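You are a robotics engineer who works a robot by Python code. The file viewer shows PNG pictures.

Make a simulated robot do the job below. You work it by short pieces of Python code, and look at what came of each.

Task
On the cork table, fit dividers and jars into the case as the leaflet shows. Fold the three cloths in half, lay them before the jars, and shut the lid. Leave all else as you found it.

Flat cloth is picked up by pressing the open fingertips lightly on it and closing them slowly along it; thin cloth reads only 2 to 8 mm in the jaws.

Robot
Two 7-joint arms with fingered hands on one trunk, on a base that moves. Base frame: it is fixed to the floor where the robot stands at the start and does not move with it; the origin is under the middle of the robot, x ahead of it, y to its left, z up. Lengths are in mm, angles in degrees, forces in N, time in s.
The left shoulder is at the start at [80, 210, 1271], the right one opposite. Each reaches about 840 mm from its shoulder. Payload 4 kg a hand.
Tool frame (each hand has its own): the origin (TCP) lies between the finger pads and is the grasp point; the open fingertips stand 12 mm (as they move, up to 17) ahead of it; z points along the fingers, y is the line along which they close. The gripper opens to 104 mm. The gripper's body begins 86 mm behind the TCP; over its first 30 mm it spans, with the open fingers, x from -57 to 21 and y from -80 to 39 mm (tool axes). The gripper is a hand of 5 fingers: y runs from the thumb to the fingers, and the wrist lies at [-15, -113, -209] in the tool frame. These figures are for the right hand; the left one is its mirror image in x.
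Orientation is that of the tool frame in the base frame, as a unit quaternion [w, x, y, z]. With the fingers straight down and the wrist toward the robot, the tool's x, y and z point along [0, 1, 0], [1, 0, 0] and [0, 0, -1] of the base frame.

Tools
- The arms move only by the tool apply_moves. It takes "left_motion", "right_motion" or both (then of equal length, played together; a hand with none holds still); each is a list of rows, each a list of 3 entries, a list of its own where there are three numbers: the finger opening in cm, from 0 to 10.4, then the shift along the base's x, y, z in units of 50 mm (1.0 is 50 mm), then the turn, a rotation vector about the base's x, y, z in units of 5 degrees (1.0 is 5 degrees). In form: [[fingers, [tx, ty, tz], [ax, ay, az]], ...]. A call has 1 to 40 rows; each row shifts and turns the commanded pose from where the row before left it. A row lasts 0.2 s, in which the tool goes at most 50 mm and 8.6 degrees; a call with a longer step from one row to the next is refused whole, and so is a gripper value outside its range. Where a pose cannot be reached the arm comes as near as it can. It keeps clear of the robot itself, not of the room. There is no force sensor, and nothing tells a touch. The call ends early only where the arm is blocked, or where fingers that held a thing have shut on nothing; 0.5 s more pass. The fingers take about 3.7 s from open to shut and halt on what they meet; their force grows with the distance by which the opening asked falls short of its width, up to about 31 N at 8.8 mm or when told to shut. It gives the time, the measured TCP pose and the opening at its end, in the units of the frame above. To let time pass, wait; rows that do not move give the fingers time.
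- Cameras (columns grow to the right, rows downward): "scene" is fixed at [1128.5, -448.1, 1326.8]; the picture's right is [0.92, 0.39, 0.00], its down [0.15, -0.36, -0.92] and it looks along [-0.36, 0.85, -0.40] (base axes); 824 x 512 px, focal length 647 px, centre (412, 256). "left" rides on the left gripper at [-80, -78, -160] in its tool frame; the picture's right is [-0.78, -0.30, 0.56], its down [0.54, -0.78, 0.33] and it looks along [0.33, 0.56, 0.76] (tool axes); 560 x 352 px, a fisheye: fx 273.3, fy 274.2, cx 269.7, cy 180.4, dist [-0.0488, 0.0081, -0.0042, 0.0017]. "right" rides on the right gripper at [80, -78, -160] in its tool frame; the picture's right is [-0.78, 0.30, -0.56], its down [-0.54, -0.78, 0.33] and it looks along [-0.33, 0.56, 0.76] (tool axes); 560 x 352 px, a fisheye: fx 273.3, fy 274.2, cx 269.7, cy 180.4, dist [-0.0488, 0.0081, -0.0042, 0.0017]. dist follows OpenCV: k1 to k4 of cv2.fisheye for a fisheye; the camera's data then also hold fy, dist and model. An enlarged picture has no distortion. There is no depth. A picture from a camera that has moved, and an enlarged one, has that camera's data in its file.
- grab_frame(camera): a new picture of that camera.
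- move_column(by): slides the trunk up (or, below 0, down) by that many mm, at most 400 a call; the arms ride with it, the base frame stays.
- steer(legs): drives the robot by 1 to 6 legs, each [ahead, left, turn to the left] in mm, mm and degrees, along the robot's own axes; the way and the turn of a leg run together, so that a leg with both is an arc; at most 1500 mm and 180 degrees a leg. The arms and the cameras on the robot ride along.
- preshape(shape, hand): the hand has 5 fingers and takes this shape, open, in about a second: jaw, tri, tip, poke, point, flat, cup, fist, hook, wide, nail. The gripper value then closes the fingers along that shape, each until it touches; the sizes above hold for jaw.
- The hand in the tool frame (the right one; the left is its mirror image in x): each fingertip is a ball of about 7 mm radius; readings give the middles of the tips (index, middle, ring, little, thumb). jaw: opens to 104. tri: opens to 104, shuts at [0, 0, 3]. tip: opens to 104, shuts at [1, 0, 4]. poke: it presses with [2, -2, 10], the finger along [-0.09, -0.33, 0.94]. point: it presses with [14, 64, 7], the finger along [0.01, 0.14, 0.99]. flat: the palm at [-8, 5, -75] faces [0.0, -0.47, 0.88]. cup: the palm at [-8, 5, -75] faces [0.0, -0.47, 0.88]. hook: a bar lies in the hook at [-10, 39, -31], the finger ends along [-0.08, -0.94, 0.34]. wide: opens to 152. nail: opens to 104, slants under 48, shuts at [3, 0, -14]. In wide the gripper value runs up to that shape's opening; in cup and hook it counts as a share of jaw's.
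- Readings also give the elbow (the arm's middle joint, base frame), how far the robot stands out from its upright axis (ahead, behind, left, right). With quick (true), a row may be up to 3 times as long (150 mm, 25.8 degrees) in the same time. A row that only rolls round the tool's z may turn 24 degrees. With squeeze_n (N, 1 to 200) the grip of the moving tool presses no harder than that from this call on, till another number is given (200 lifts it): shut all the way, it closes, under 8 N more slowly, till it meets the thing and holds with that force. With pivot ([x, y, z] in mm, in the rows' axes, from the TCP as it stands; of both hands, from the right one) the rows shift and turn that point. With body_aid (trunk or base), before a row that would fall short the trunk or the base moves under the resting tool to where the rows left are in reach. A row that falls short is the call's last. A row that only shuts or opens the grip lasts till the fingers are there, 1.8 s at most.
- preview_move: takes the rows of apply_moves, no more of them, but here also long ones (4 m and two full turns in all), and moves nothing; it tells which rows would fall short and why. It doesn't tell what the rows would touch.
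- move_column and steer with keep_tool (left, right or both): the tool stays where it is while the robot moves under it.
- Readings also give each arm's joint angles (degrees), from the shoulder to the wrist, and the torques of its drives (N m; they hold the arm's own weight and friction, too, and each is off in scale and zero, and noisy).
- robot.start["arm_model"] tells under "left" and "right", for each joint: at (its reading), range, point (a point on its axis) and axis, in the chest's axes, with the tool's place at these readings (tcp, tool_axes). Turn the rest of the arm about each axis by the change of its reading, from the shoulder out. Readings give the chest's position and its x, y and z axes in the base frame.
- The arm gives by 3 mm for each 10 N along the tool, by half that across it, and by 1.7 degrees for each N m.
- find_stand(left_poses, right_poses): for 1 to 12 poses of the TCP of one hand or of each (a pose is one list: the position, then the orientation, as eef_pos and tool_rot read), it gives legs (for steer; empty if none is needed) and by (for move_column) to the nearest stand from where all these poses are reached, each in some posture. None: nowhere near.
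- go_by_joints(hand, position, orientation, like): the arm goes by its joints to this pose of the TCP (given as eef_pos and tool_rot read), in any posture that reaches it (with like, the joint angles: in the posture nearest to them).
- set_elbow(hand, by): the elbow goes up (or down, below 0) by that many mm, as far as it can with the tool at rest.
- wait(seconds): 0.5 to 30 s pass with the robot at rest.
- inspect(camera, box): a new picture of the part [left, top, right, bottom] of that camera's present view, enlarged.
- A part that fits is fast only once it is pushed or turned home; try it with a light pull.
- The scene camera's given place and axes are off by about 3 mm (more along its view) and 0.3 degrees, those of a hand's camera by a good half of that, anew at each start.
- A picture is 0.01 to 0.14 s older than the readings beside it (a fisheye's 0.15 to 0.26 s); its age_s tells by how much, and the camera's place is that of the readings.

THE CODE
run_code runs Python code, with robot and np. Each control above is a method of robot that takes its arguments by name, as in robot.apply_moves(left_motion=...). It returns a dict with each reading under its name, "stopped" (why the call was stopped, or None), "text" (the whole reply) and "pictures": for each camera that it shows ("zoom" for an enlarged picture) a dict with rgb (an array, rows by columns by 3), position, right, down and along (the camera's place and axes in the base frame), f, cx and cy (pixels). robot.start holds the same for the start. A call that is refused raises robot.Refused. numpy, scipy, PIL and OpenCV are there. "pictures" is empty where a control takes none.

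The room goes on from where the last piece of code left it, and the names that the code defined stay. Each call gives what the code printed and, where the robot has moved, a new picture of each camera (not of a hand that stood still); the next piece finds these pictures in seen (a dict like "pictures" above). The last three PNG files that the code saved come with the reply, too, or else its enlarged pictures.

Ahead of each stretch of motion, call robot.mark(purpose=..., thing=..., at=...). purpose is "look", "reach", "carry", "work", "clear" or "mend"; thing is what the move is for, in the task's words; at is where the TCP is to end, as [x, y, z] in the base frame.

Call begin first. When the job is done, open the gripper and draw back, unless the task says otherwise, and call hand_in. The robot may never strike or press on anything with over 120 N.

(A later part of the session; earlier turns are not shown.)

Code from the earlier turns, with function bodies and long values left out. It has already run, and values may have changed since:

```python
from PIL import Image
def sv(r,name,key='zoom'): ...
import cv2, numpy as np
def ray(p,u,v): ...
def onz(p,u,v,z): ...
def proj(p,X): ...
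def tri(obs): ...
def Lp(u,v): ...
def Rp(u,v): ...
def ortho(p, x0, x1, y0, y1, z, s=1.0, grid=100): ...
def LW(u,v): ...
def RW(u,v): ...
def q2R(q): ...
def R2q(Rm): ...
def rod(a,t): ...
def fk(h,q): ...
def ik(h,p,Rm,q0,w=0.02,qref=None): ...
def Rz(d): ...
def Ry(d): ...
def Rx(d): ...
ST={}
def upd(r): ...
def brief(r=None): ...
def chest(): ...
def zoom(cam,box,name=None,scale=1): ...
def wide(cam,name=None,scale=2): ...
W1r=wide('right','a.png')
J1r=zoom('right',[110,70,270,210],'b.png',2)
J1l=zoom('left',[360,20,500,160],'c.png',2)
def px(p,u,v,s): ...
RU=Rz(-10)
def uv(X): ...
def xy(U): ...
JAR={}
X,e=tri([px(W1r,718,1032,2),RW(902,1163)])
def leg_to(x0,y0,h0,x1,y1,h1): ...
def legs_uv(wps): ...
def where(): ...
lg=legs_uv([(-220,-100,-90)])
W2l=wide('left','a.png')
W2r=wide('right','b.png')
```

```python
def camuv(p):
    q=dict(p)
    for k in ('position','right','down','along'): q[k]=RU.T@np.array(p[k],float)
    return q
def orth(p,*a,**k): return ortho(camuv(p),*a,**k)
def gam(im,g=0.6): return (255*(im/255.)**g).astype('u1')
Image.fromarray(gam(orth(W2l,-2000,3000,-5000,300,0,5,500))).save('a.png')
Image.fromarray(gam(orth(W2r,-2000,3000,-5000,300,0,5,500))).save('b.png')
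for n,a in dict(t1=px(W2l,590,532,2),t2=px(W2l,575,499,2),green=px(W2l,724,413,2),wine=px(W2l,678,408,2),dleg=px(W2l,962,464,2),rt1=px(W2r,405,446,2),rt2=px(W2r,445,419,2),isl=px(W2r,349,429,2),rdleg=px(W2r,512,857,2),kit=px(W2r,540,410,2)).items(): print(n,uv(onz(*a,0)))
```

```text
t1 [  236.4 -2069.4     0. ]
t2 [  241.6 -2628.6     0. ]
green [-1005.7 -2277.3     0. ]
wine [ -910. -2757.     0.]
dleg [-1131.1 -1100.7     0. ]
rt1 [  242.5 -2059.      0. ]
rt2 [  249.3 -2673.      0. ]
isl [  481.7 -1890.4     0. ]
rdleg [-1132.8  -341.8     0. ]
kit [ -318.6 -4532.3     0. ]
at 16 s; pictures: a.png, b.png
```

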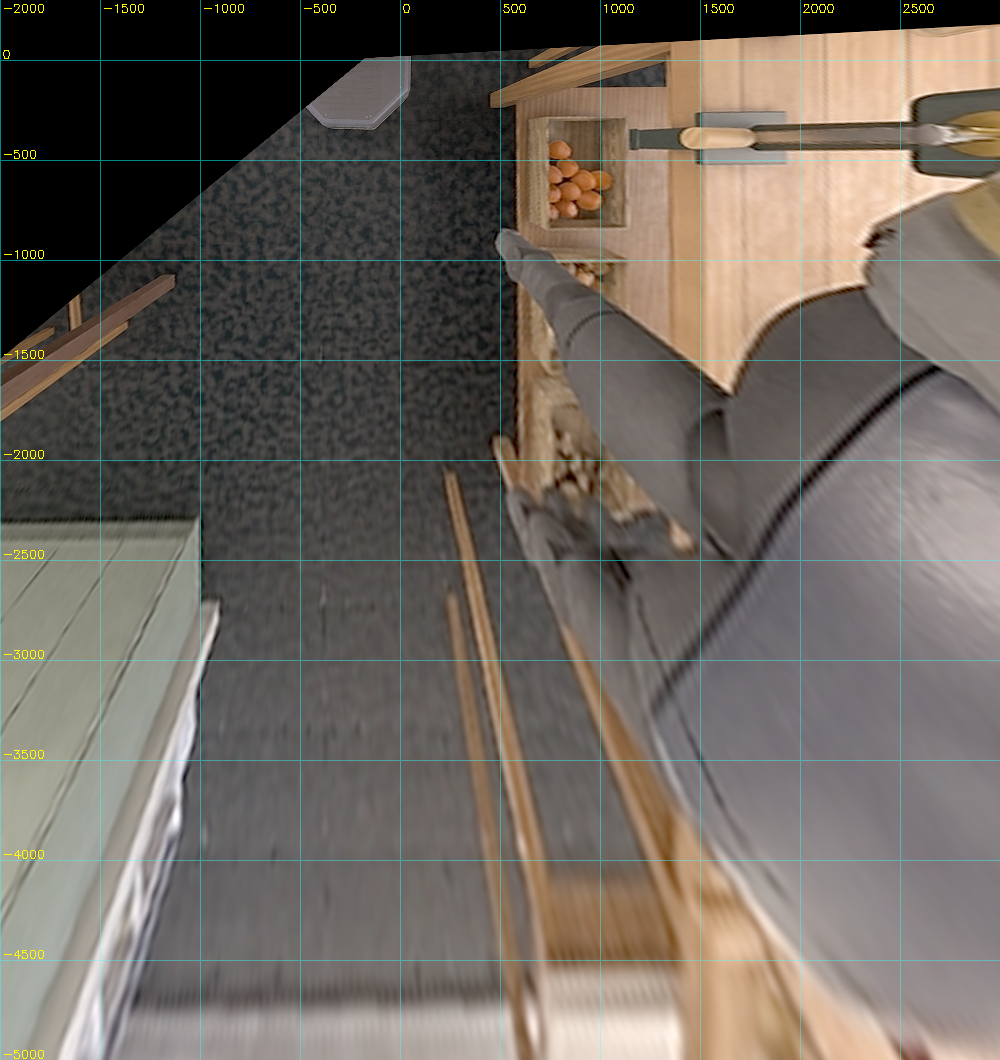

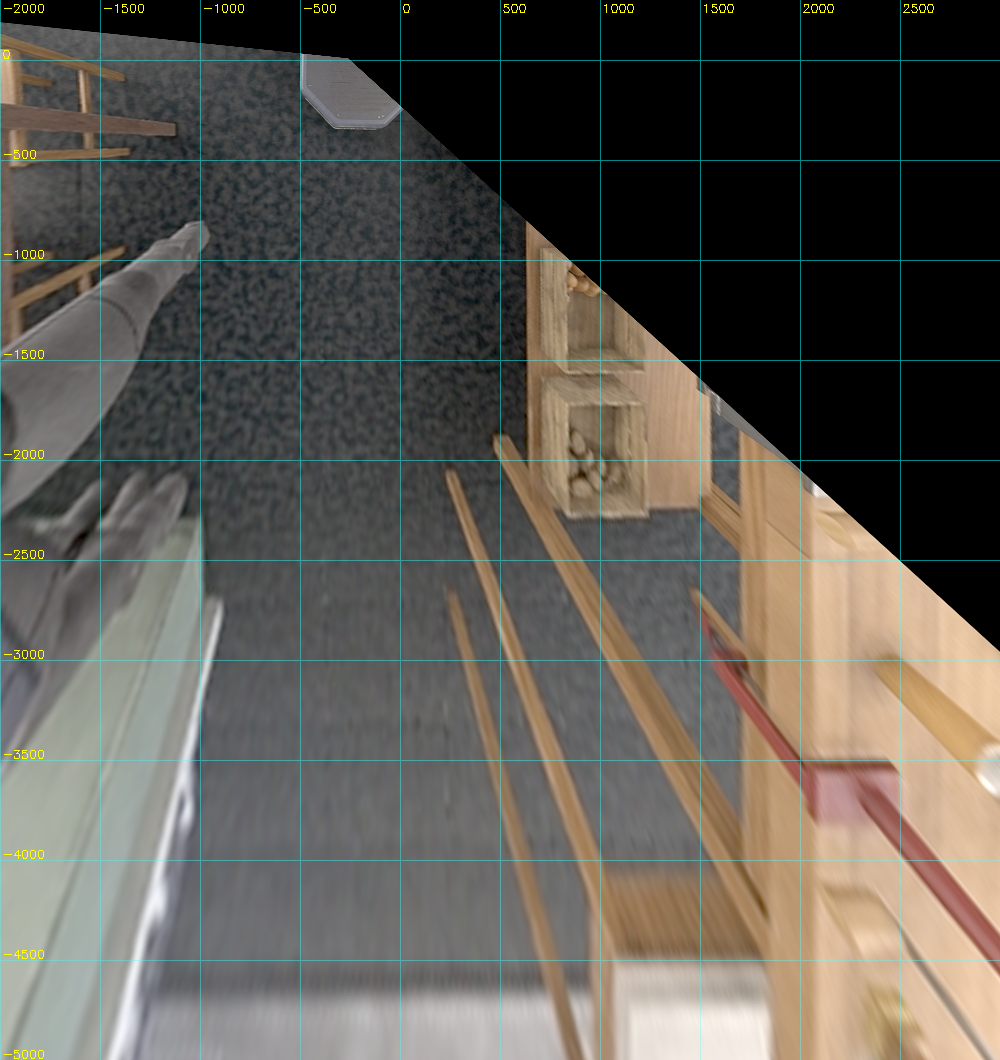

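```python
lg=legs_uv([(-280,-1500,-92),(-320,-2800,-90),(230,-3350,0)]); print(lg)
robot.mark(purpose='reach',thing='long divider (drive round the island)',at=xy([660,-3150,1140]).tolist())
brief(robot.steer(legs=lg)); print(where())
W3l=wide('left','a.png'); W3r=wide('right','b.png')
Image.fromarray(np.hstack([gam(orth(W3l,-500,3500,-5000,1000,0,7,500)),gam(orth(W3r,-500,3500,-5000,1000,0,7,500))])).save('c.png')
```

```text
[[1402.9914617591696, -16.644834798616724, -1.0], [1300.566128138161, -17.3066580759927, 2.0], [863.9379797371935, -1.2900632821478226e-13, 90.0]]
t 35.8 stopped None base [-307.5, -3278.3, -10.0] chest [-309.5, -3276.8, 1441.0]
  left [148.7, -3153.4, 1140.1] [0.099, 0.761, 0.636, 0.083] open 103.7 q [-1.1, -8.5, 2.9, 128.2, 2.0, -67.8, -1.6]
  right [79.4, -3546.3, 1140.7] [0.099, 0.759, 0.637, 0.085] open 103.7 q [-0.2, -8.5, 1.1, 128.3, 0.9, -67.7, -0.7]
[  266.4 -3281.9     0. ]
at 36 s; pictures: scene, right, left, a.png, b.png, c.png
```

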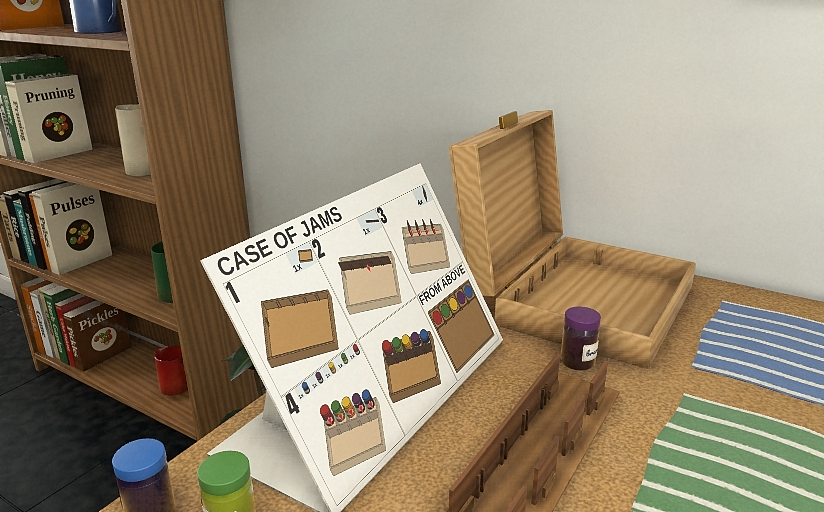

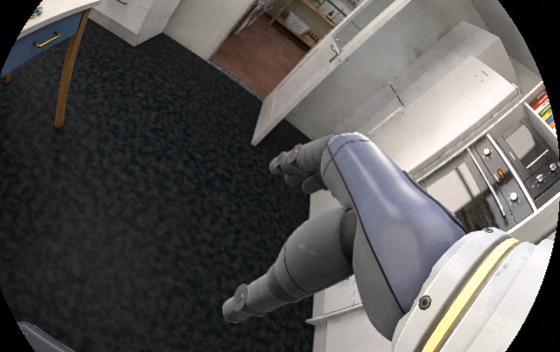

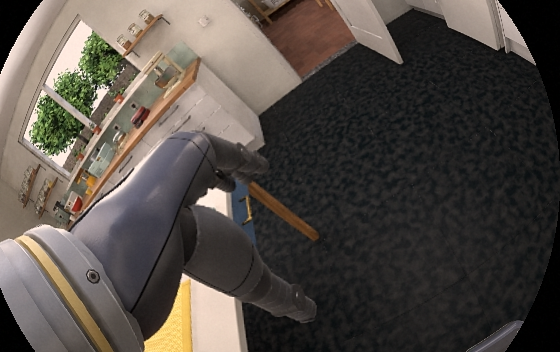

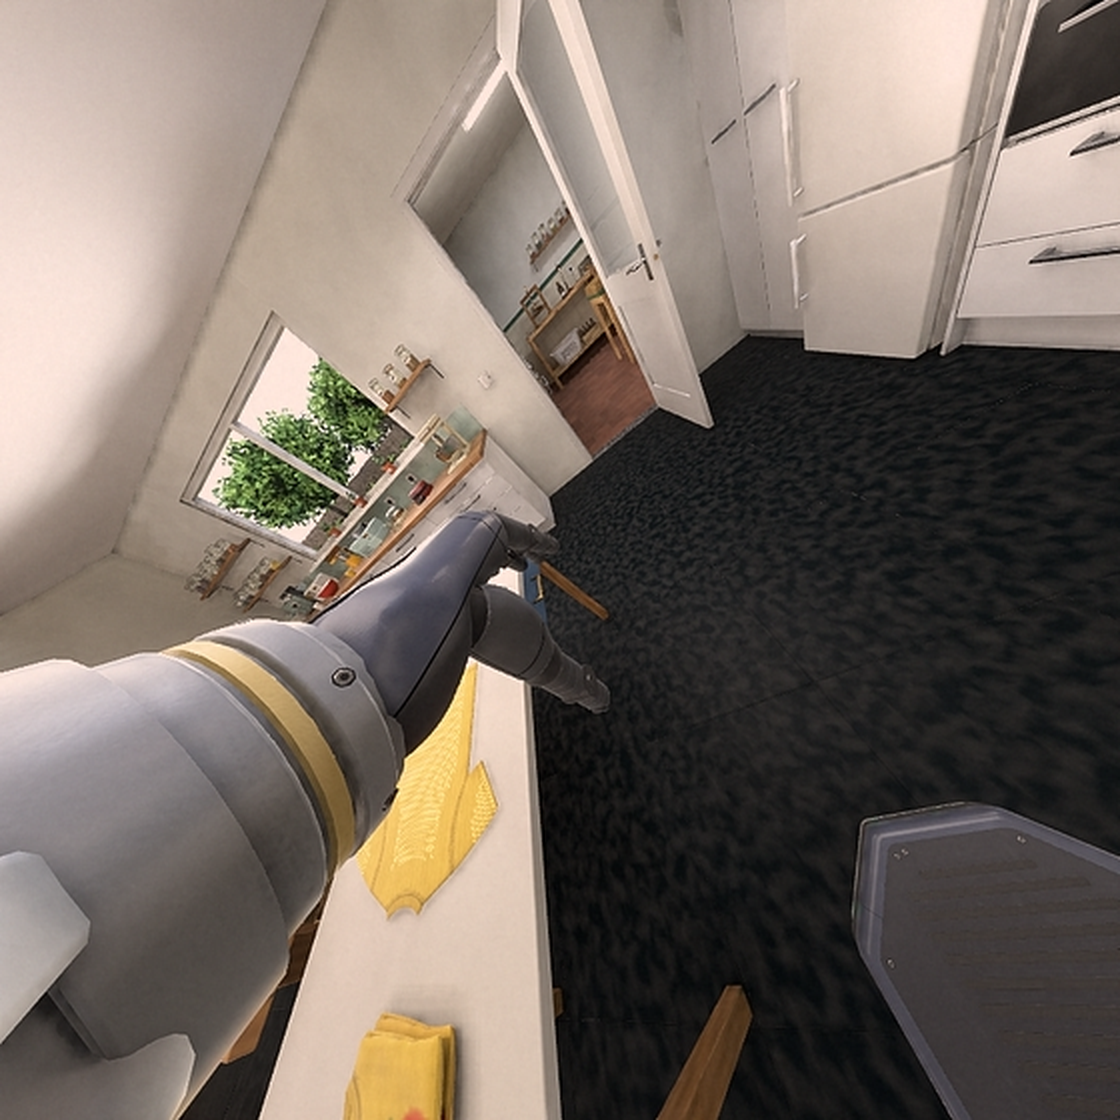

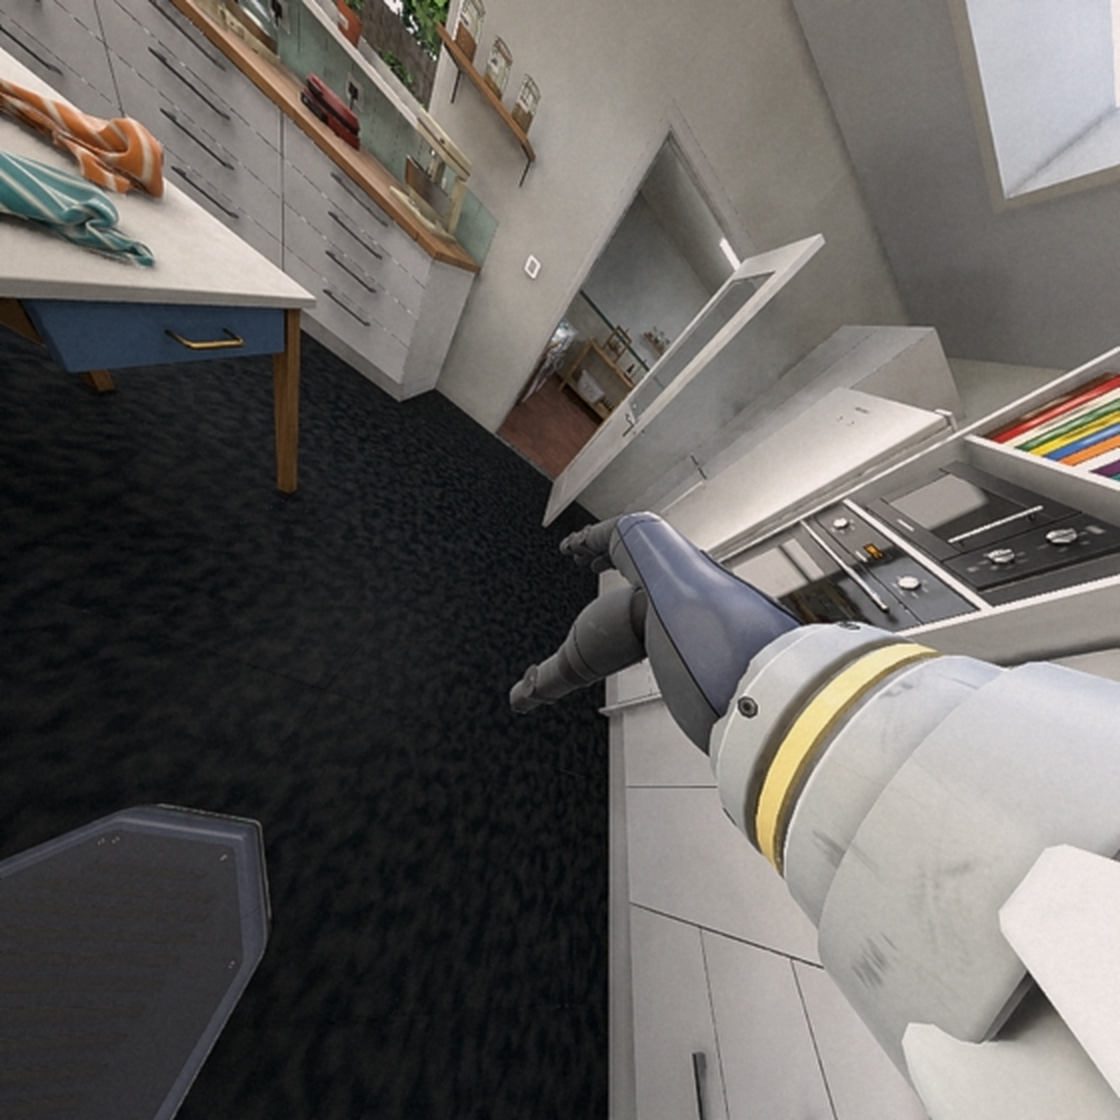

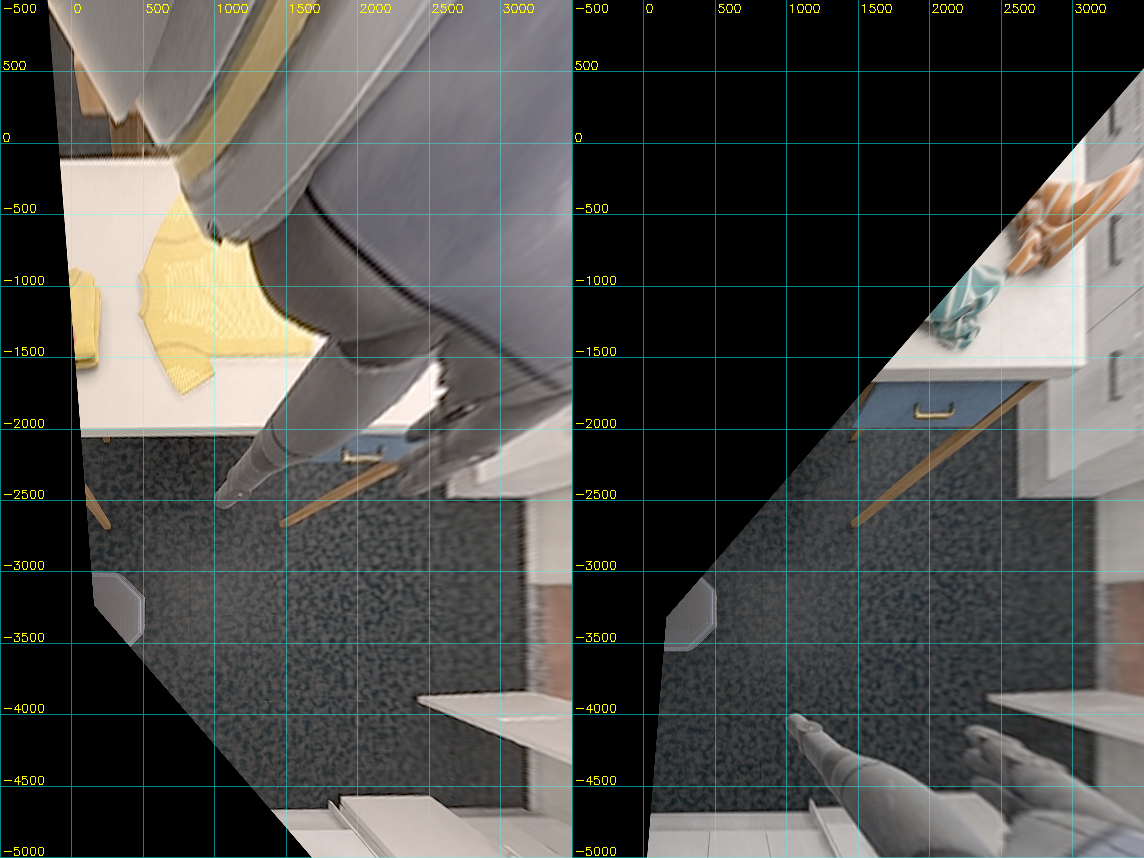

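```python
lg=legs_uv([(1480,-3280,0),(2030,-2730,90)]); print(lg)
robot.mark(purpose='reach',thing='long divider (drive round the island)',at=xy([1830,-2300,1140]).tolist())
brief(robot.steer(legs=lg)); print(where())
W4l=wide('left','a.png'); W4r=wide('right','b.png')
Image.fromarray(np.hstack([gam(orth(W4l,500,3200,-3000,1200,0,4.5,500)),gam(orth(W4r,500,3200,-3000,1200,0,4.5,500))])).save('c.png')
```

```text
[[1213.5575632057564, 1.8920713325027152, 0.0], [863.9379797371934, 4.9572538883259726e-14, 90.0]]
t 47.5 stopped None base [1523.0, -3048.1, 77.9] chest [1520.1, -3045.6, 1441.0]
  left [1415.3, -2583.0, 1139.8] [0.015, 0.108, 0.986, 0.129] open 103.7 q [-1.1, -8.6, 2.9, 128.2, 2.0, -67.8, -1.6]
  right [1805.0, -2667.9, 1140.6] [0.014, 0.106, 0.986, 0.13] open 103.7 q [-0.2, -8.5, 1.1, 128.3, 0.9, -67.7, -0.7]
[ 2029.2 -2737.3    87.9]
at 48 s; pictures: scene, right, left, a.png, b.png, c.png
```

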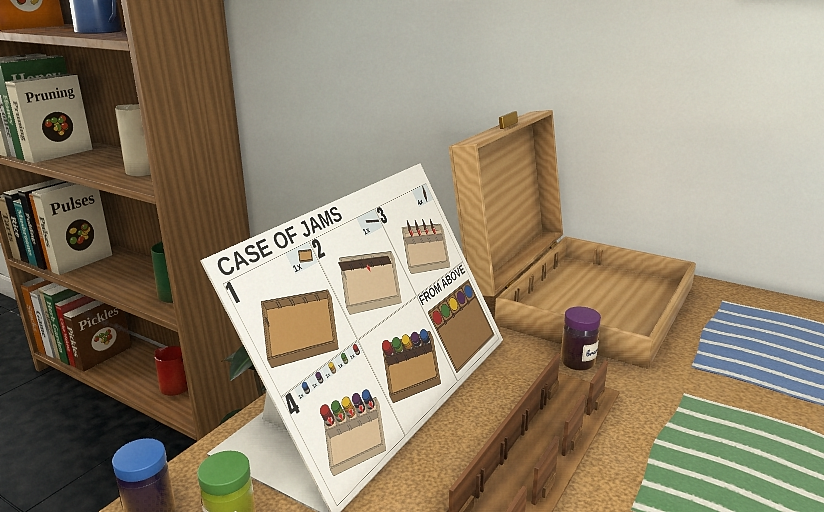

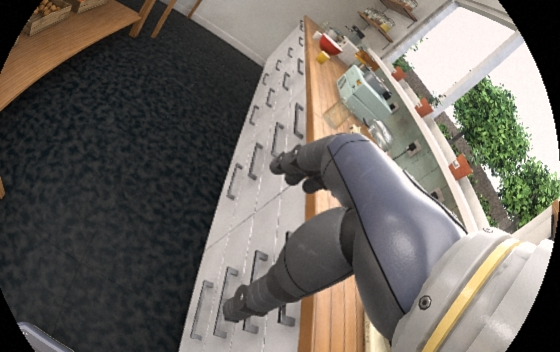

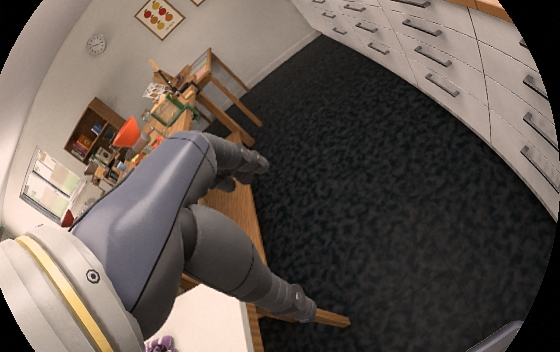

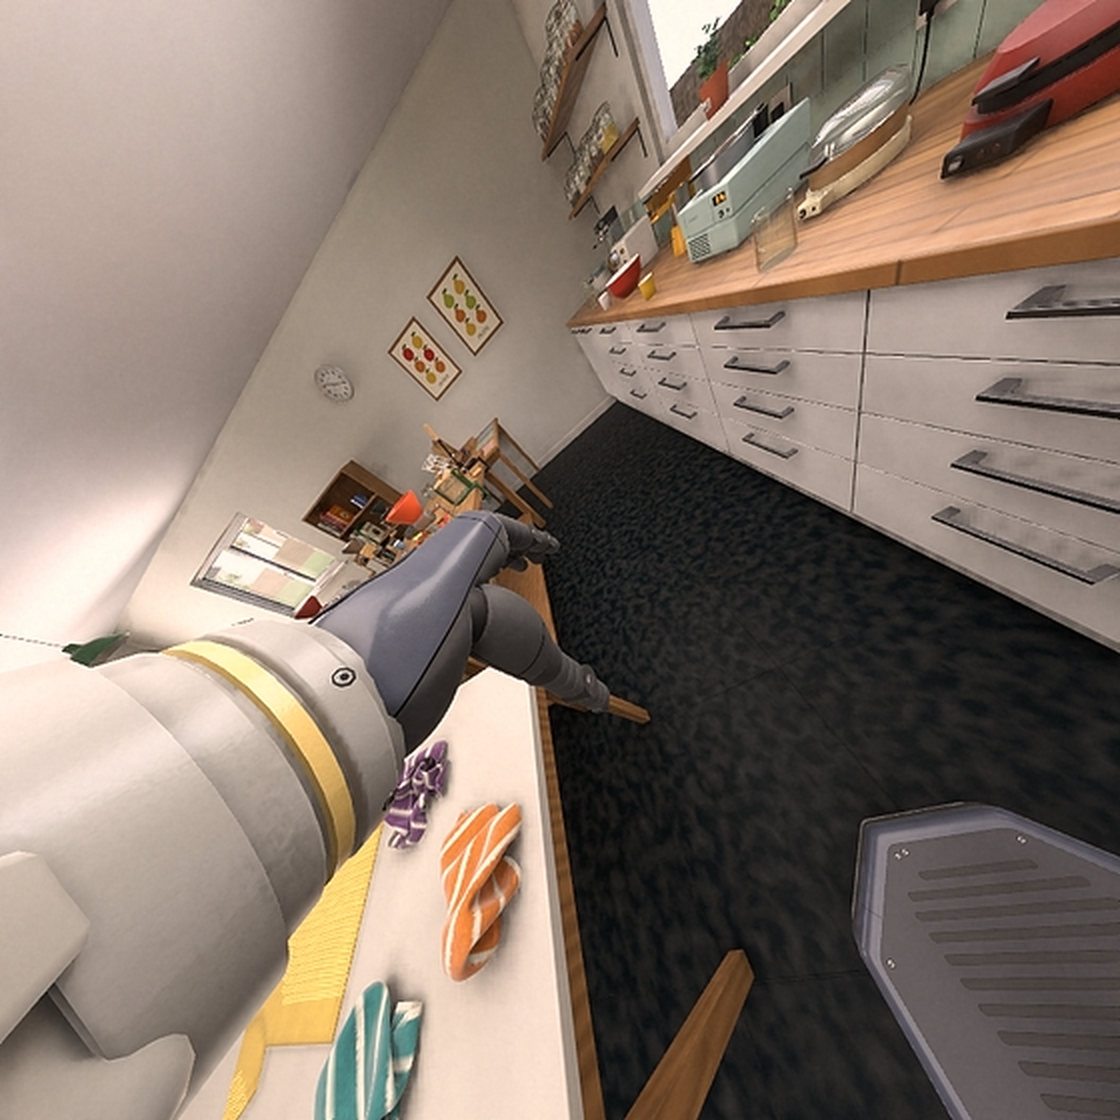

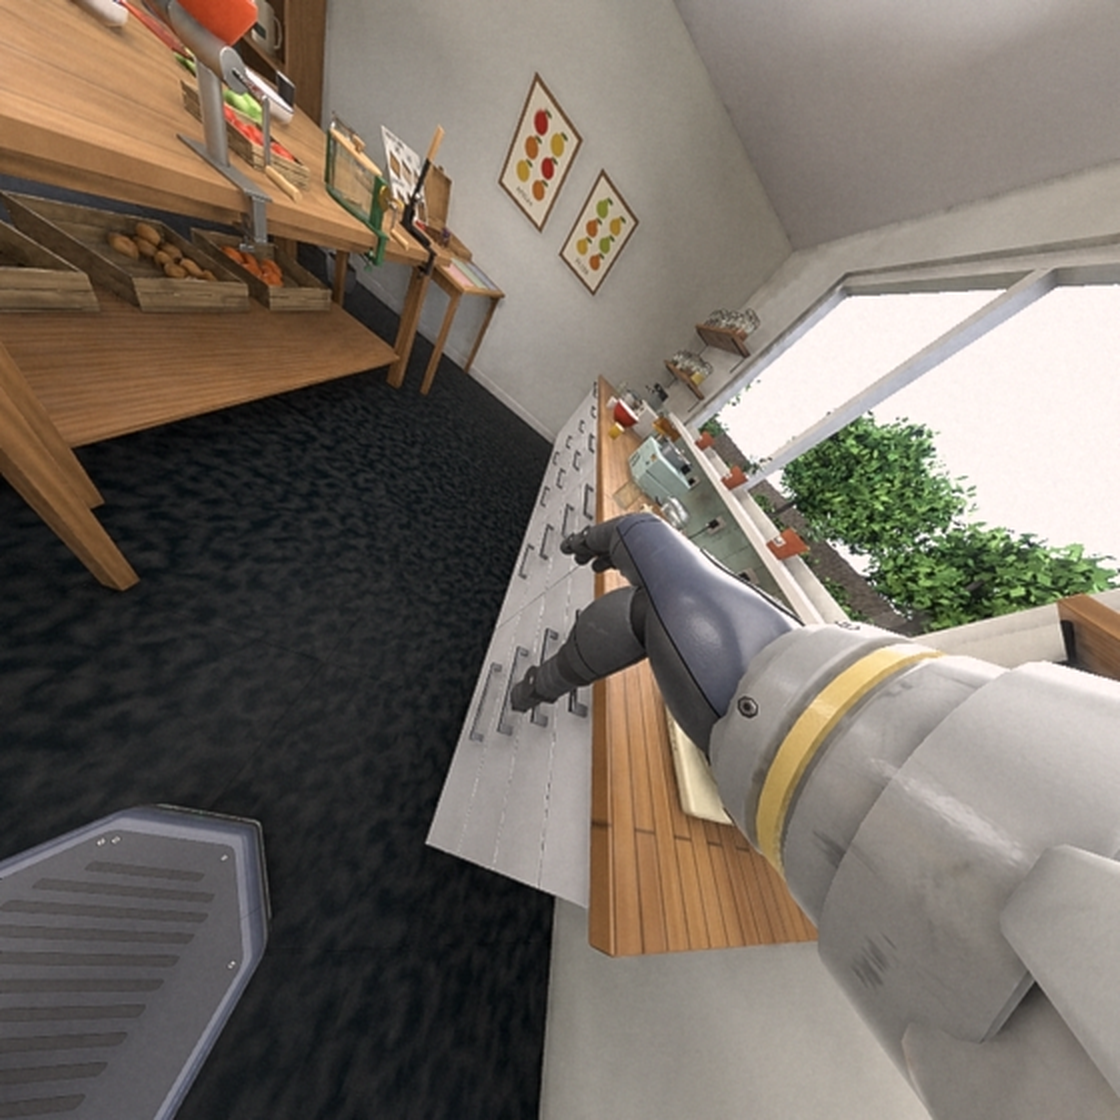

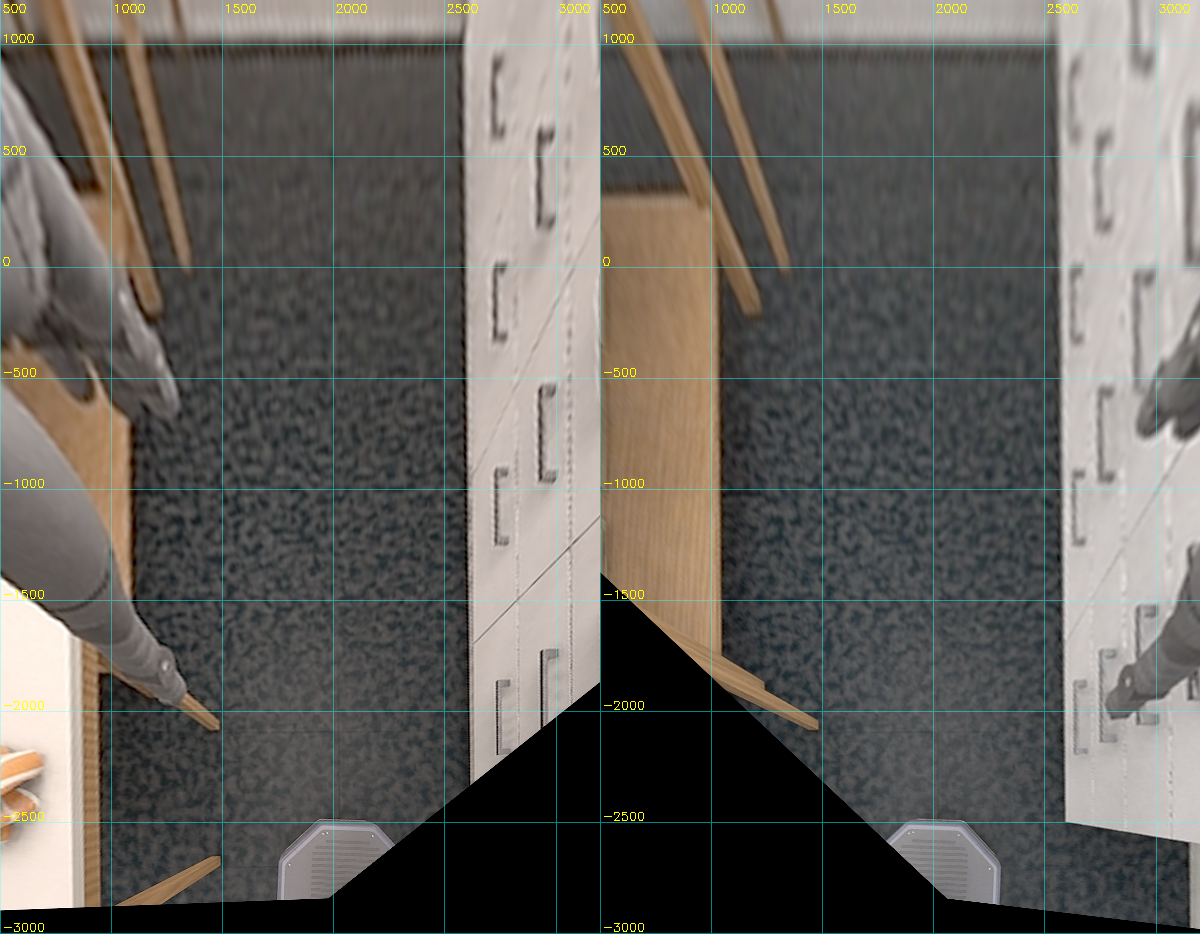

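```python
robot.mark(purpose='reach',thing='long divider (drive to the cork table)',at=xy([1090,620,1140]).tolist())
lg=legs_uv([(2010,-1400,90),(1990,-60,90)]); print(lg)
brief(robot.steer(legs=lg)); print(where())
w=where()
if ST['stopped'] is None and abs(w[0]-1990)<120 and abs(w[1]+60)<120:
    lg=legs_uv([(1560,420,180)]); print(lg)
    brief(robot.steer(legs=lg)); print(where())
W5l=wide('left','a.png'); W5r=wide('right','b.png')
```

```text
[[1336.8255134662468, 43.66485846980065, 2.0999999999999943], [1340.0, 20.000000000000124, 0.0]]
t 62.2 stopped None base [1987.5, -412.8, 78.7] chest [1990.9, -409.5, 1441.0]
  left [1876.6, 50.3, 1139.5] [0.013, 0.098, 0.987, 0.128] open 103.7 q [-1.1, -8.6, 2.9, 128.3, 2.0, -67.8, -1.6]
  right [2267.9, -26.8, 1140.1] [0.012, 0.097, 0.987, 0.129] open 103.7 q [-0.2, -8.6, 1.1, 128.3, 0.9, -67.7, -0.7]
[2029.   -61.4   88.7]
[[748.8332212908213, -1.2866529632053236, 91.3]]
t 67.3 stopped None base [1622.1, 146.0, 168.3] chest [1617.7, 149.3, 1441.0]
  left [1155.8, 40.3, 1139.0] [-0.081, -0.624, 0.771, 0.1] open 103.7 q [-1.1, -8.4, 2.9, 128.0, 2.0, -67.8, -1.6]
  right [1237.1, 430.8, 1139.8] [-0.082, -0.625, 0.769, 0.1] open 103.7 q [-0.2, -8.4, 1.1, 128.1, 0.9, -67.8, -0.7]
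[1572.1  425.5  178.3]
at 67 s; pictures: scene, right, left, a.png, b.png
```

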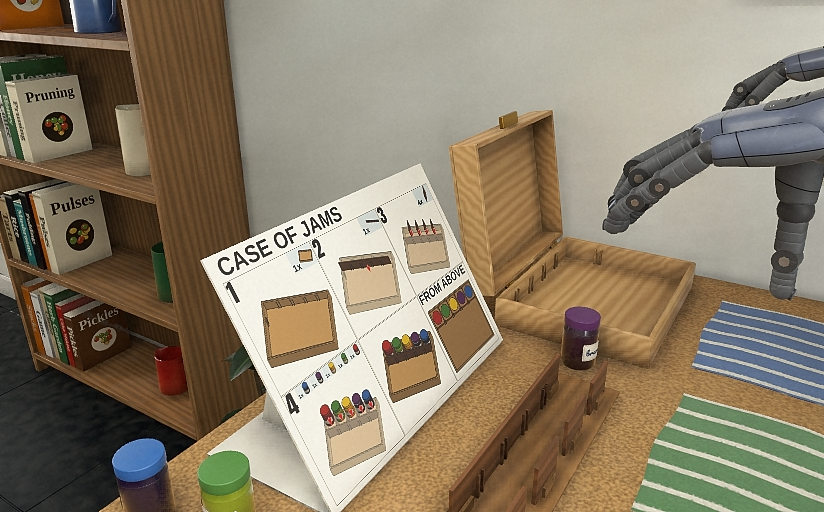

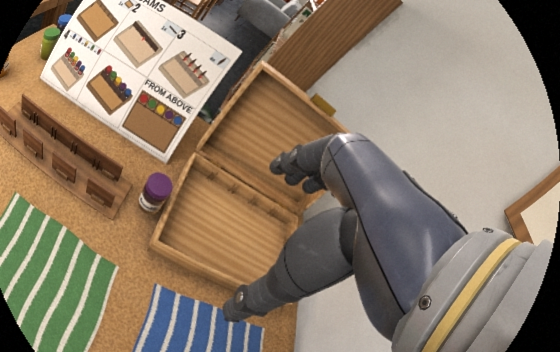

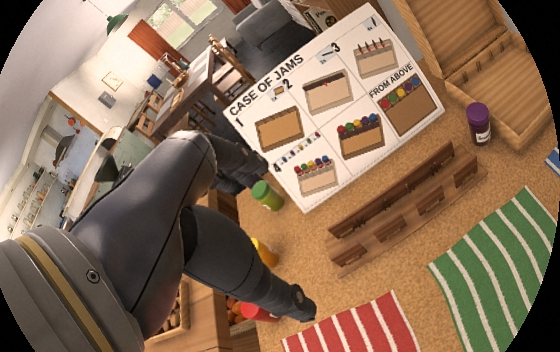

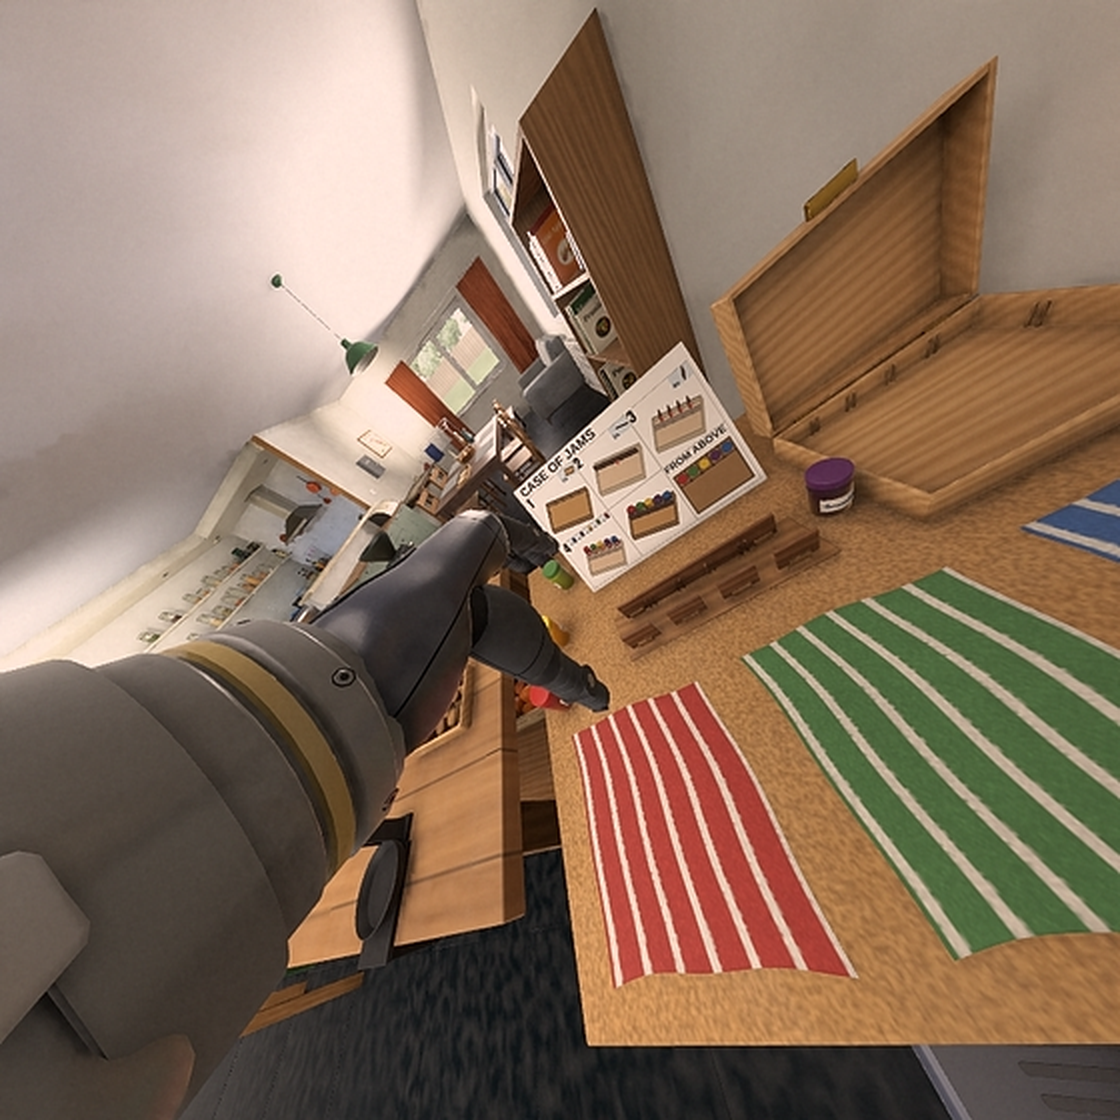

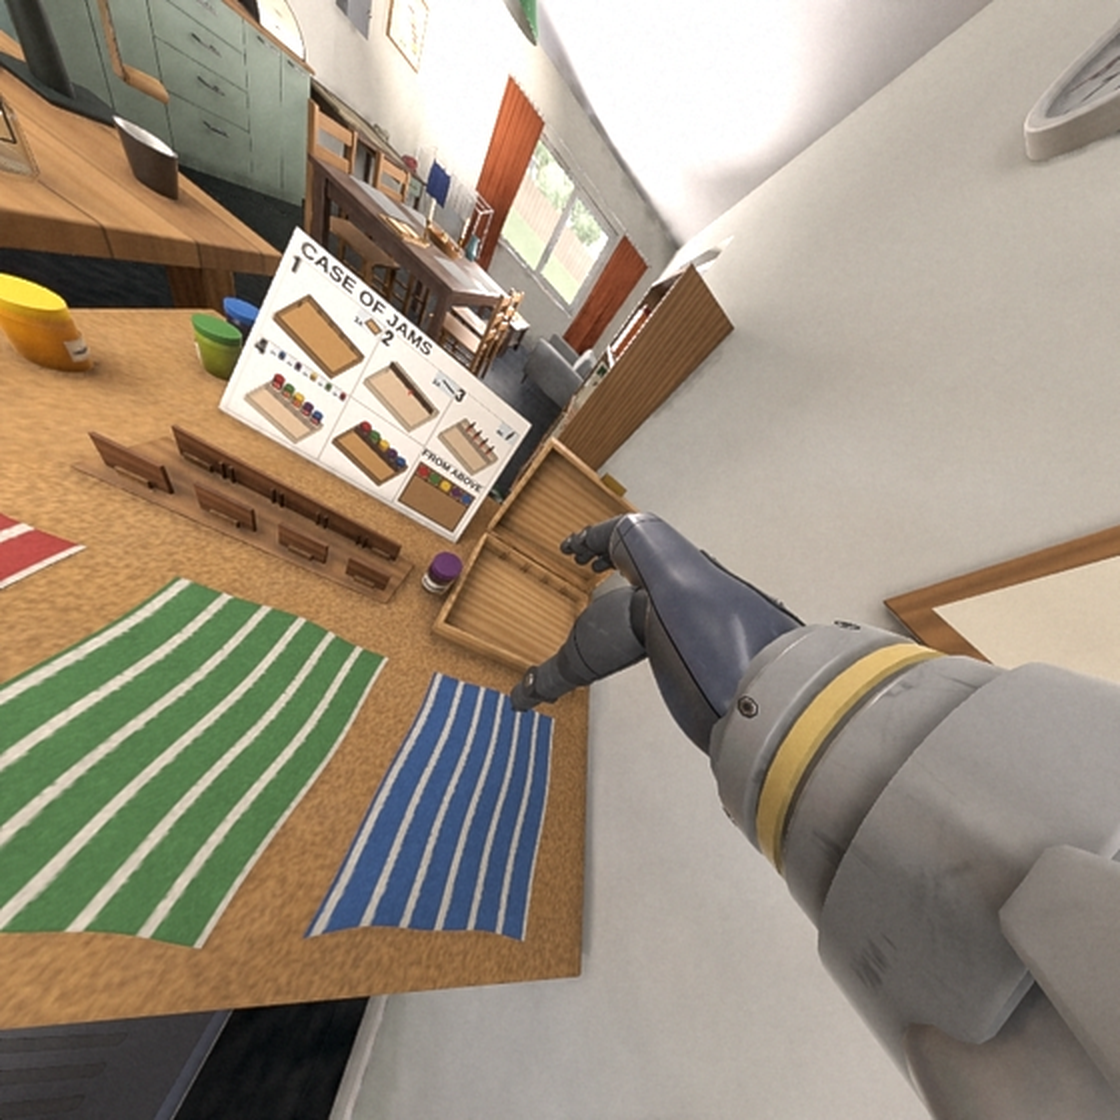

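```python
P5=dict(seen)
C5r=zoom('right',[140,140,300,300],'a.png',2)
K5r=zoom('right',[0,80,150,230],'b.png',2)
K5l=zoom('left',[320,125,495,290],'c.png',2)
for z in (C5r,K5r,K5l): print(z['f'],z['cx'],z['cy'],z['rgb'].shape)
```

```text
812.9 462.1 133.8 (560, 560, 3)
396.1 748.0 355.9 (560, 560, 3)
517.7 -97.2 194.9 (560, 560, 3)
at 67 s; pictures: a.png, b.png, c.png
```

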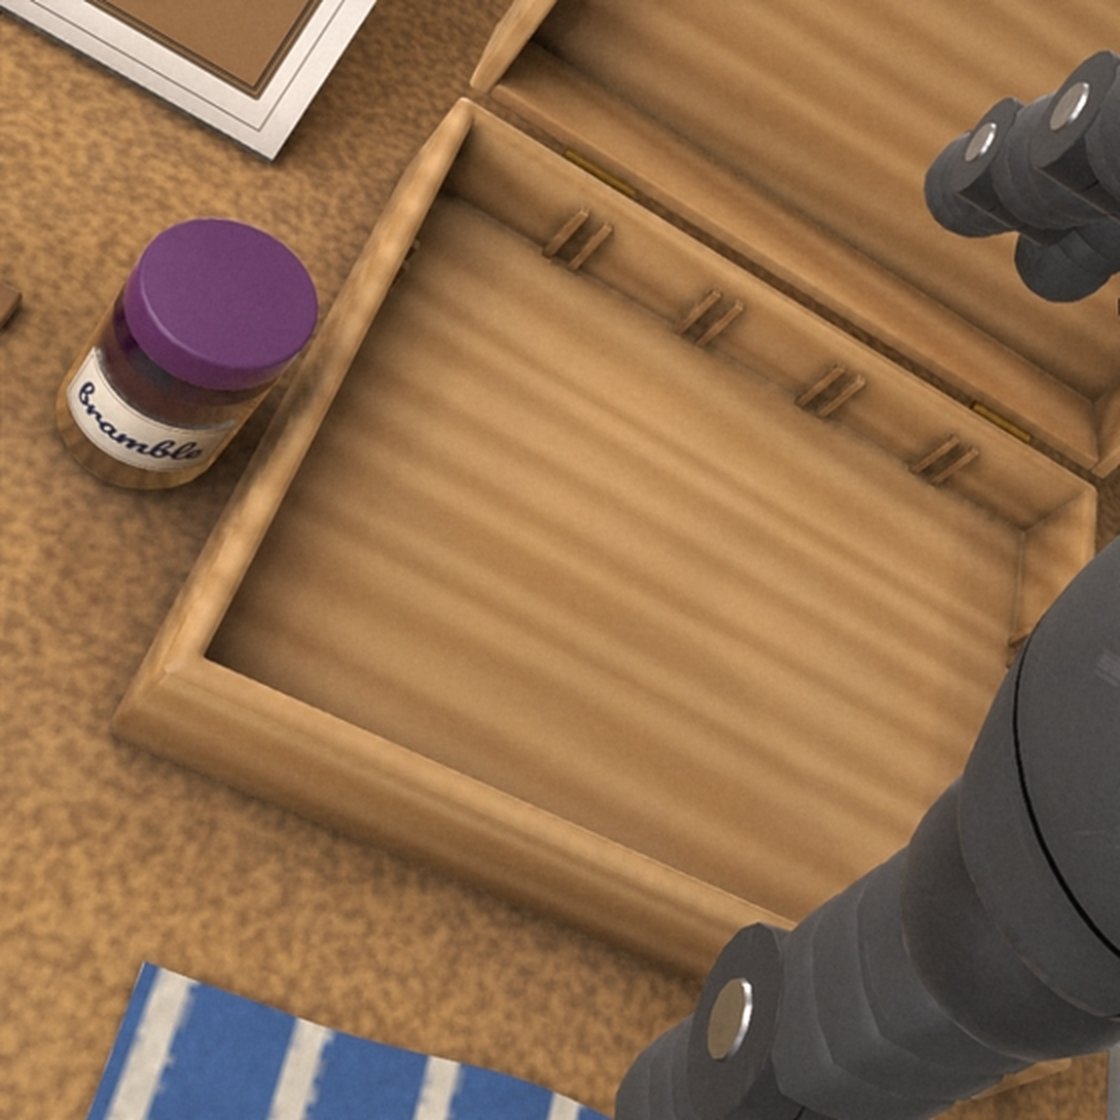

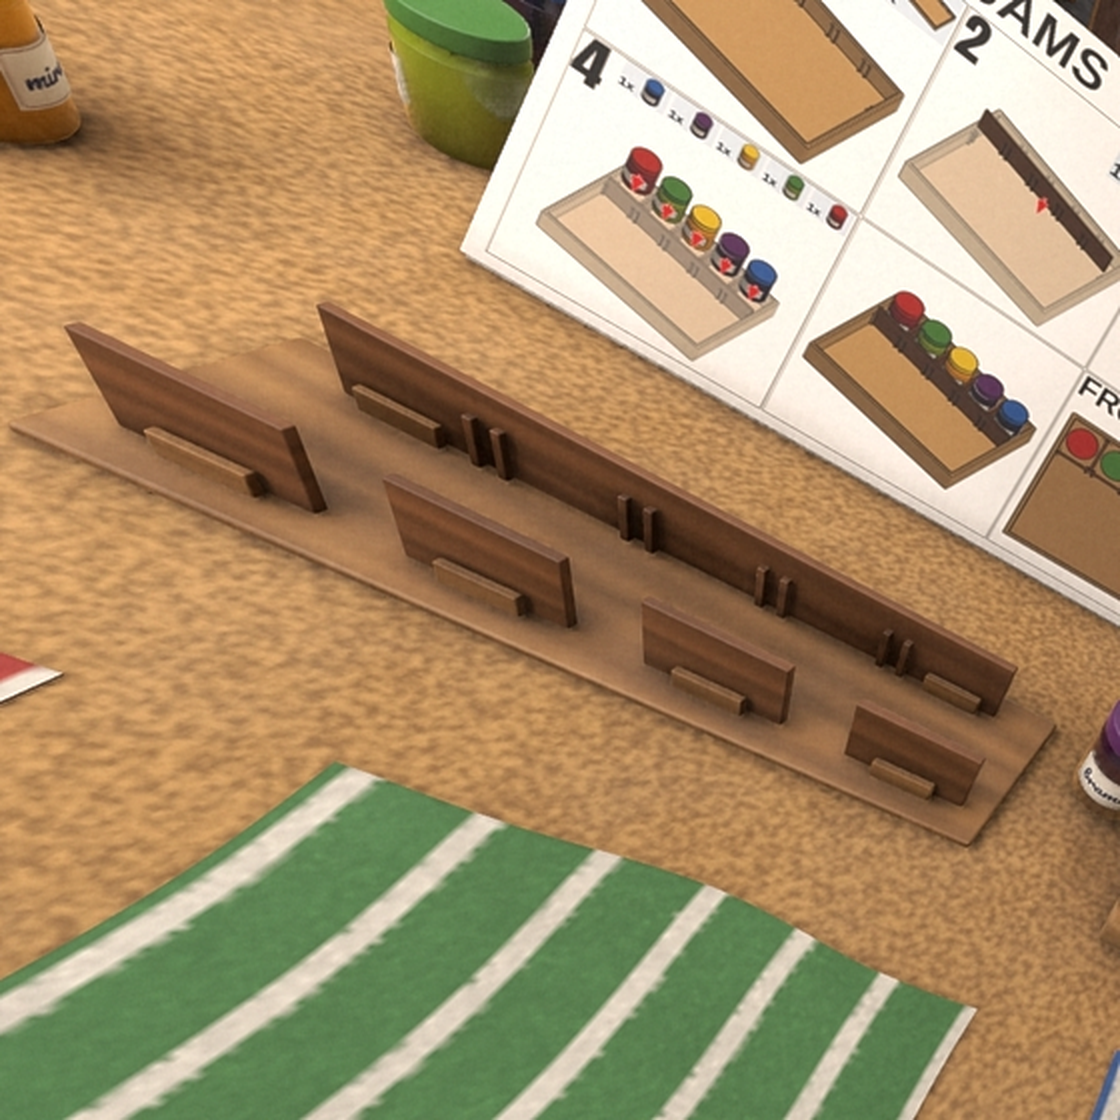

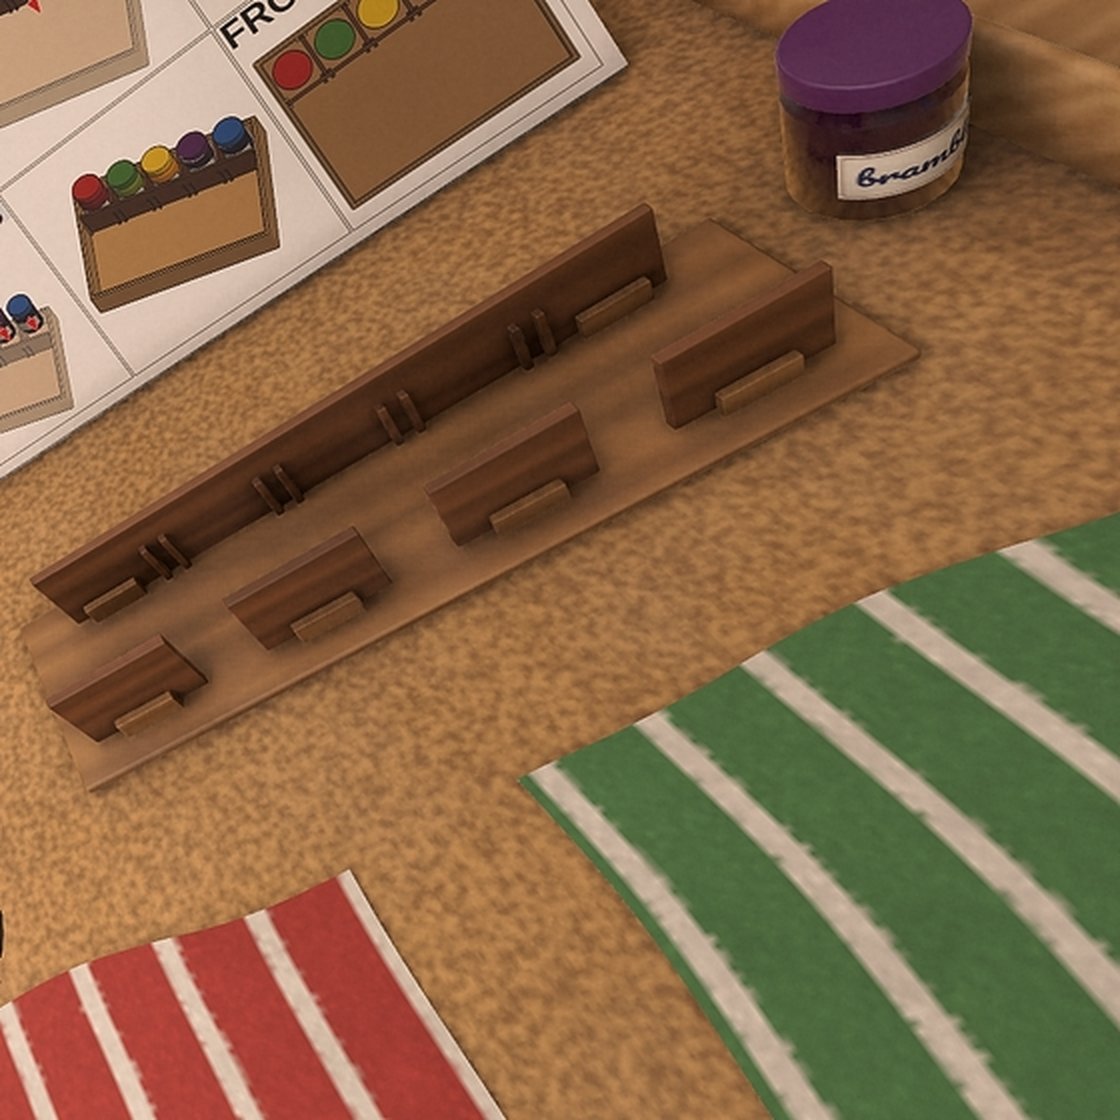

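```python
DB=[]   # all enlarged pictures, in the room frame
def curcam(cam):
    return robot.grab_frame(camera=cam)['pictures'][cam]
def toolpose(h):
    return uv(ST[h+'_eef_pos']),RU.T@q2R(ST[h+'_tool_rot'])
def zat(cam,U,size,name=None,scale=1,tag=None,p=None):
    # enlarged picture round the room point U, about size mm wide
    p=camuv(p or curcam(cam)); U=np.array(U,float)
    c=proj(p,U)[0]; d=np.linalg.norm(U-p['position']); hw=0.5*size*p['f']/d
    H,W=p['rgb'].shape[:2]; hh=hw*(512/824 if cam=='scene' else 1)
    box=[max(0,c[0]-hw),max(0,c[1]-hh),min(W,c[0]+hw),min(H,c[1]+hh)]
    z=camuv(zoom(cam,[round(b) for b in box],name,scale)); z['cam']=cam; z['tag']=tag; z['t']=ST['clock']
    if cam!='scene': z['tp']=toolpose(cam)
    z['id']=len(DB); DB.append(z); return z
cams={c:curcam(c) for c in ('scene','left','right')}
pts=[(1080,330,805),(1080,520,805),(1100,680,805),(880,330,805),(880,500,805),(1050,200,805),(1000,120,805)]
for U in pts:
    for c in cams:
        pc=proj(camuv(cams[c]),U)[0]; H,W=cams[c]['rgb'].shape[:2]
        if 10<pc[0]<W-10 and 10<pc[1]<H-10:
            z=zat(c,U,200,tag='cork',p=cams[c]); print(z['id'],c,U,round(z['f']))
ims=[ortho(DB[i],980,1180,420,620,805,0.5,0) for i in range(len(DB)) if i in (3,4,5)]
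Image.fromarray(np.hstack(ims)).save('a.png')
```

```text
0 scene (1080, 330, 805) 3231
1 left (1080, 330, 805) 729
2 right (1080, 330, 805) 676
3 scene (1080, 520, 805) 3852
4 left (1080, 520, 805) 232
5 right (1080, 520, 805) 685
6 scene (1100, 680, 805) 4359
7 right (1100, 680, 805) 918
8 scene (880, 330, 805) 3451
9 left (880, 330, 805) 1323
10 right (880, 330, 805) 770
11 scene (880, 500, 805) 3944
12 left (880, 500, 805) 932
13 right (880, 500, 805) 1188
14 left (1050, 200, 805) 1036
15 left (1000, 120, 805) 1266
at 67 s; pictures: a.png
```

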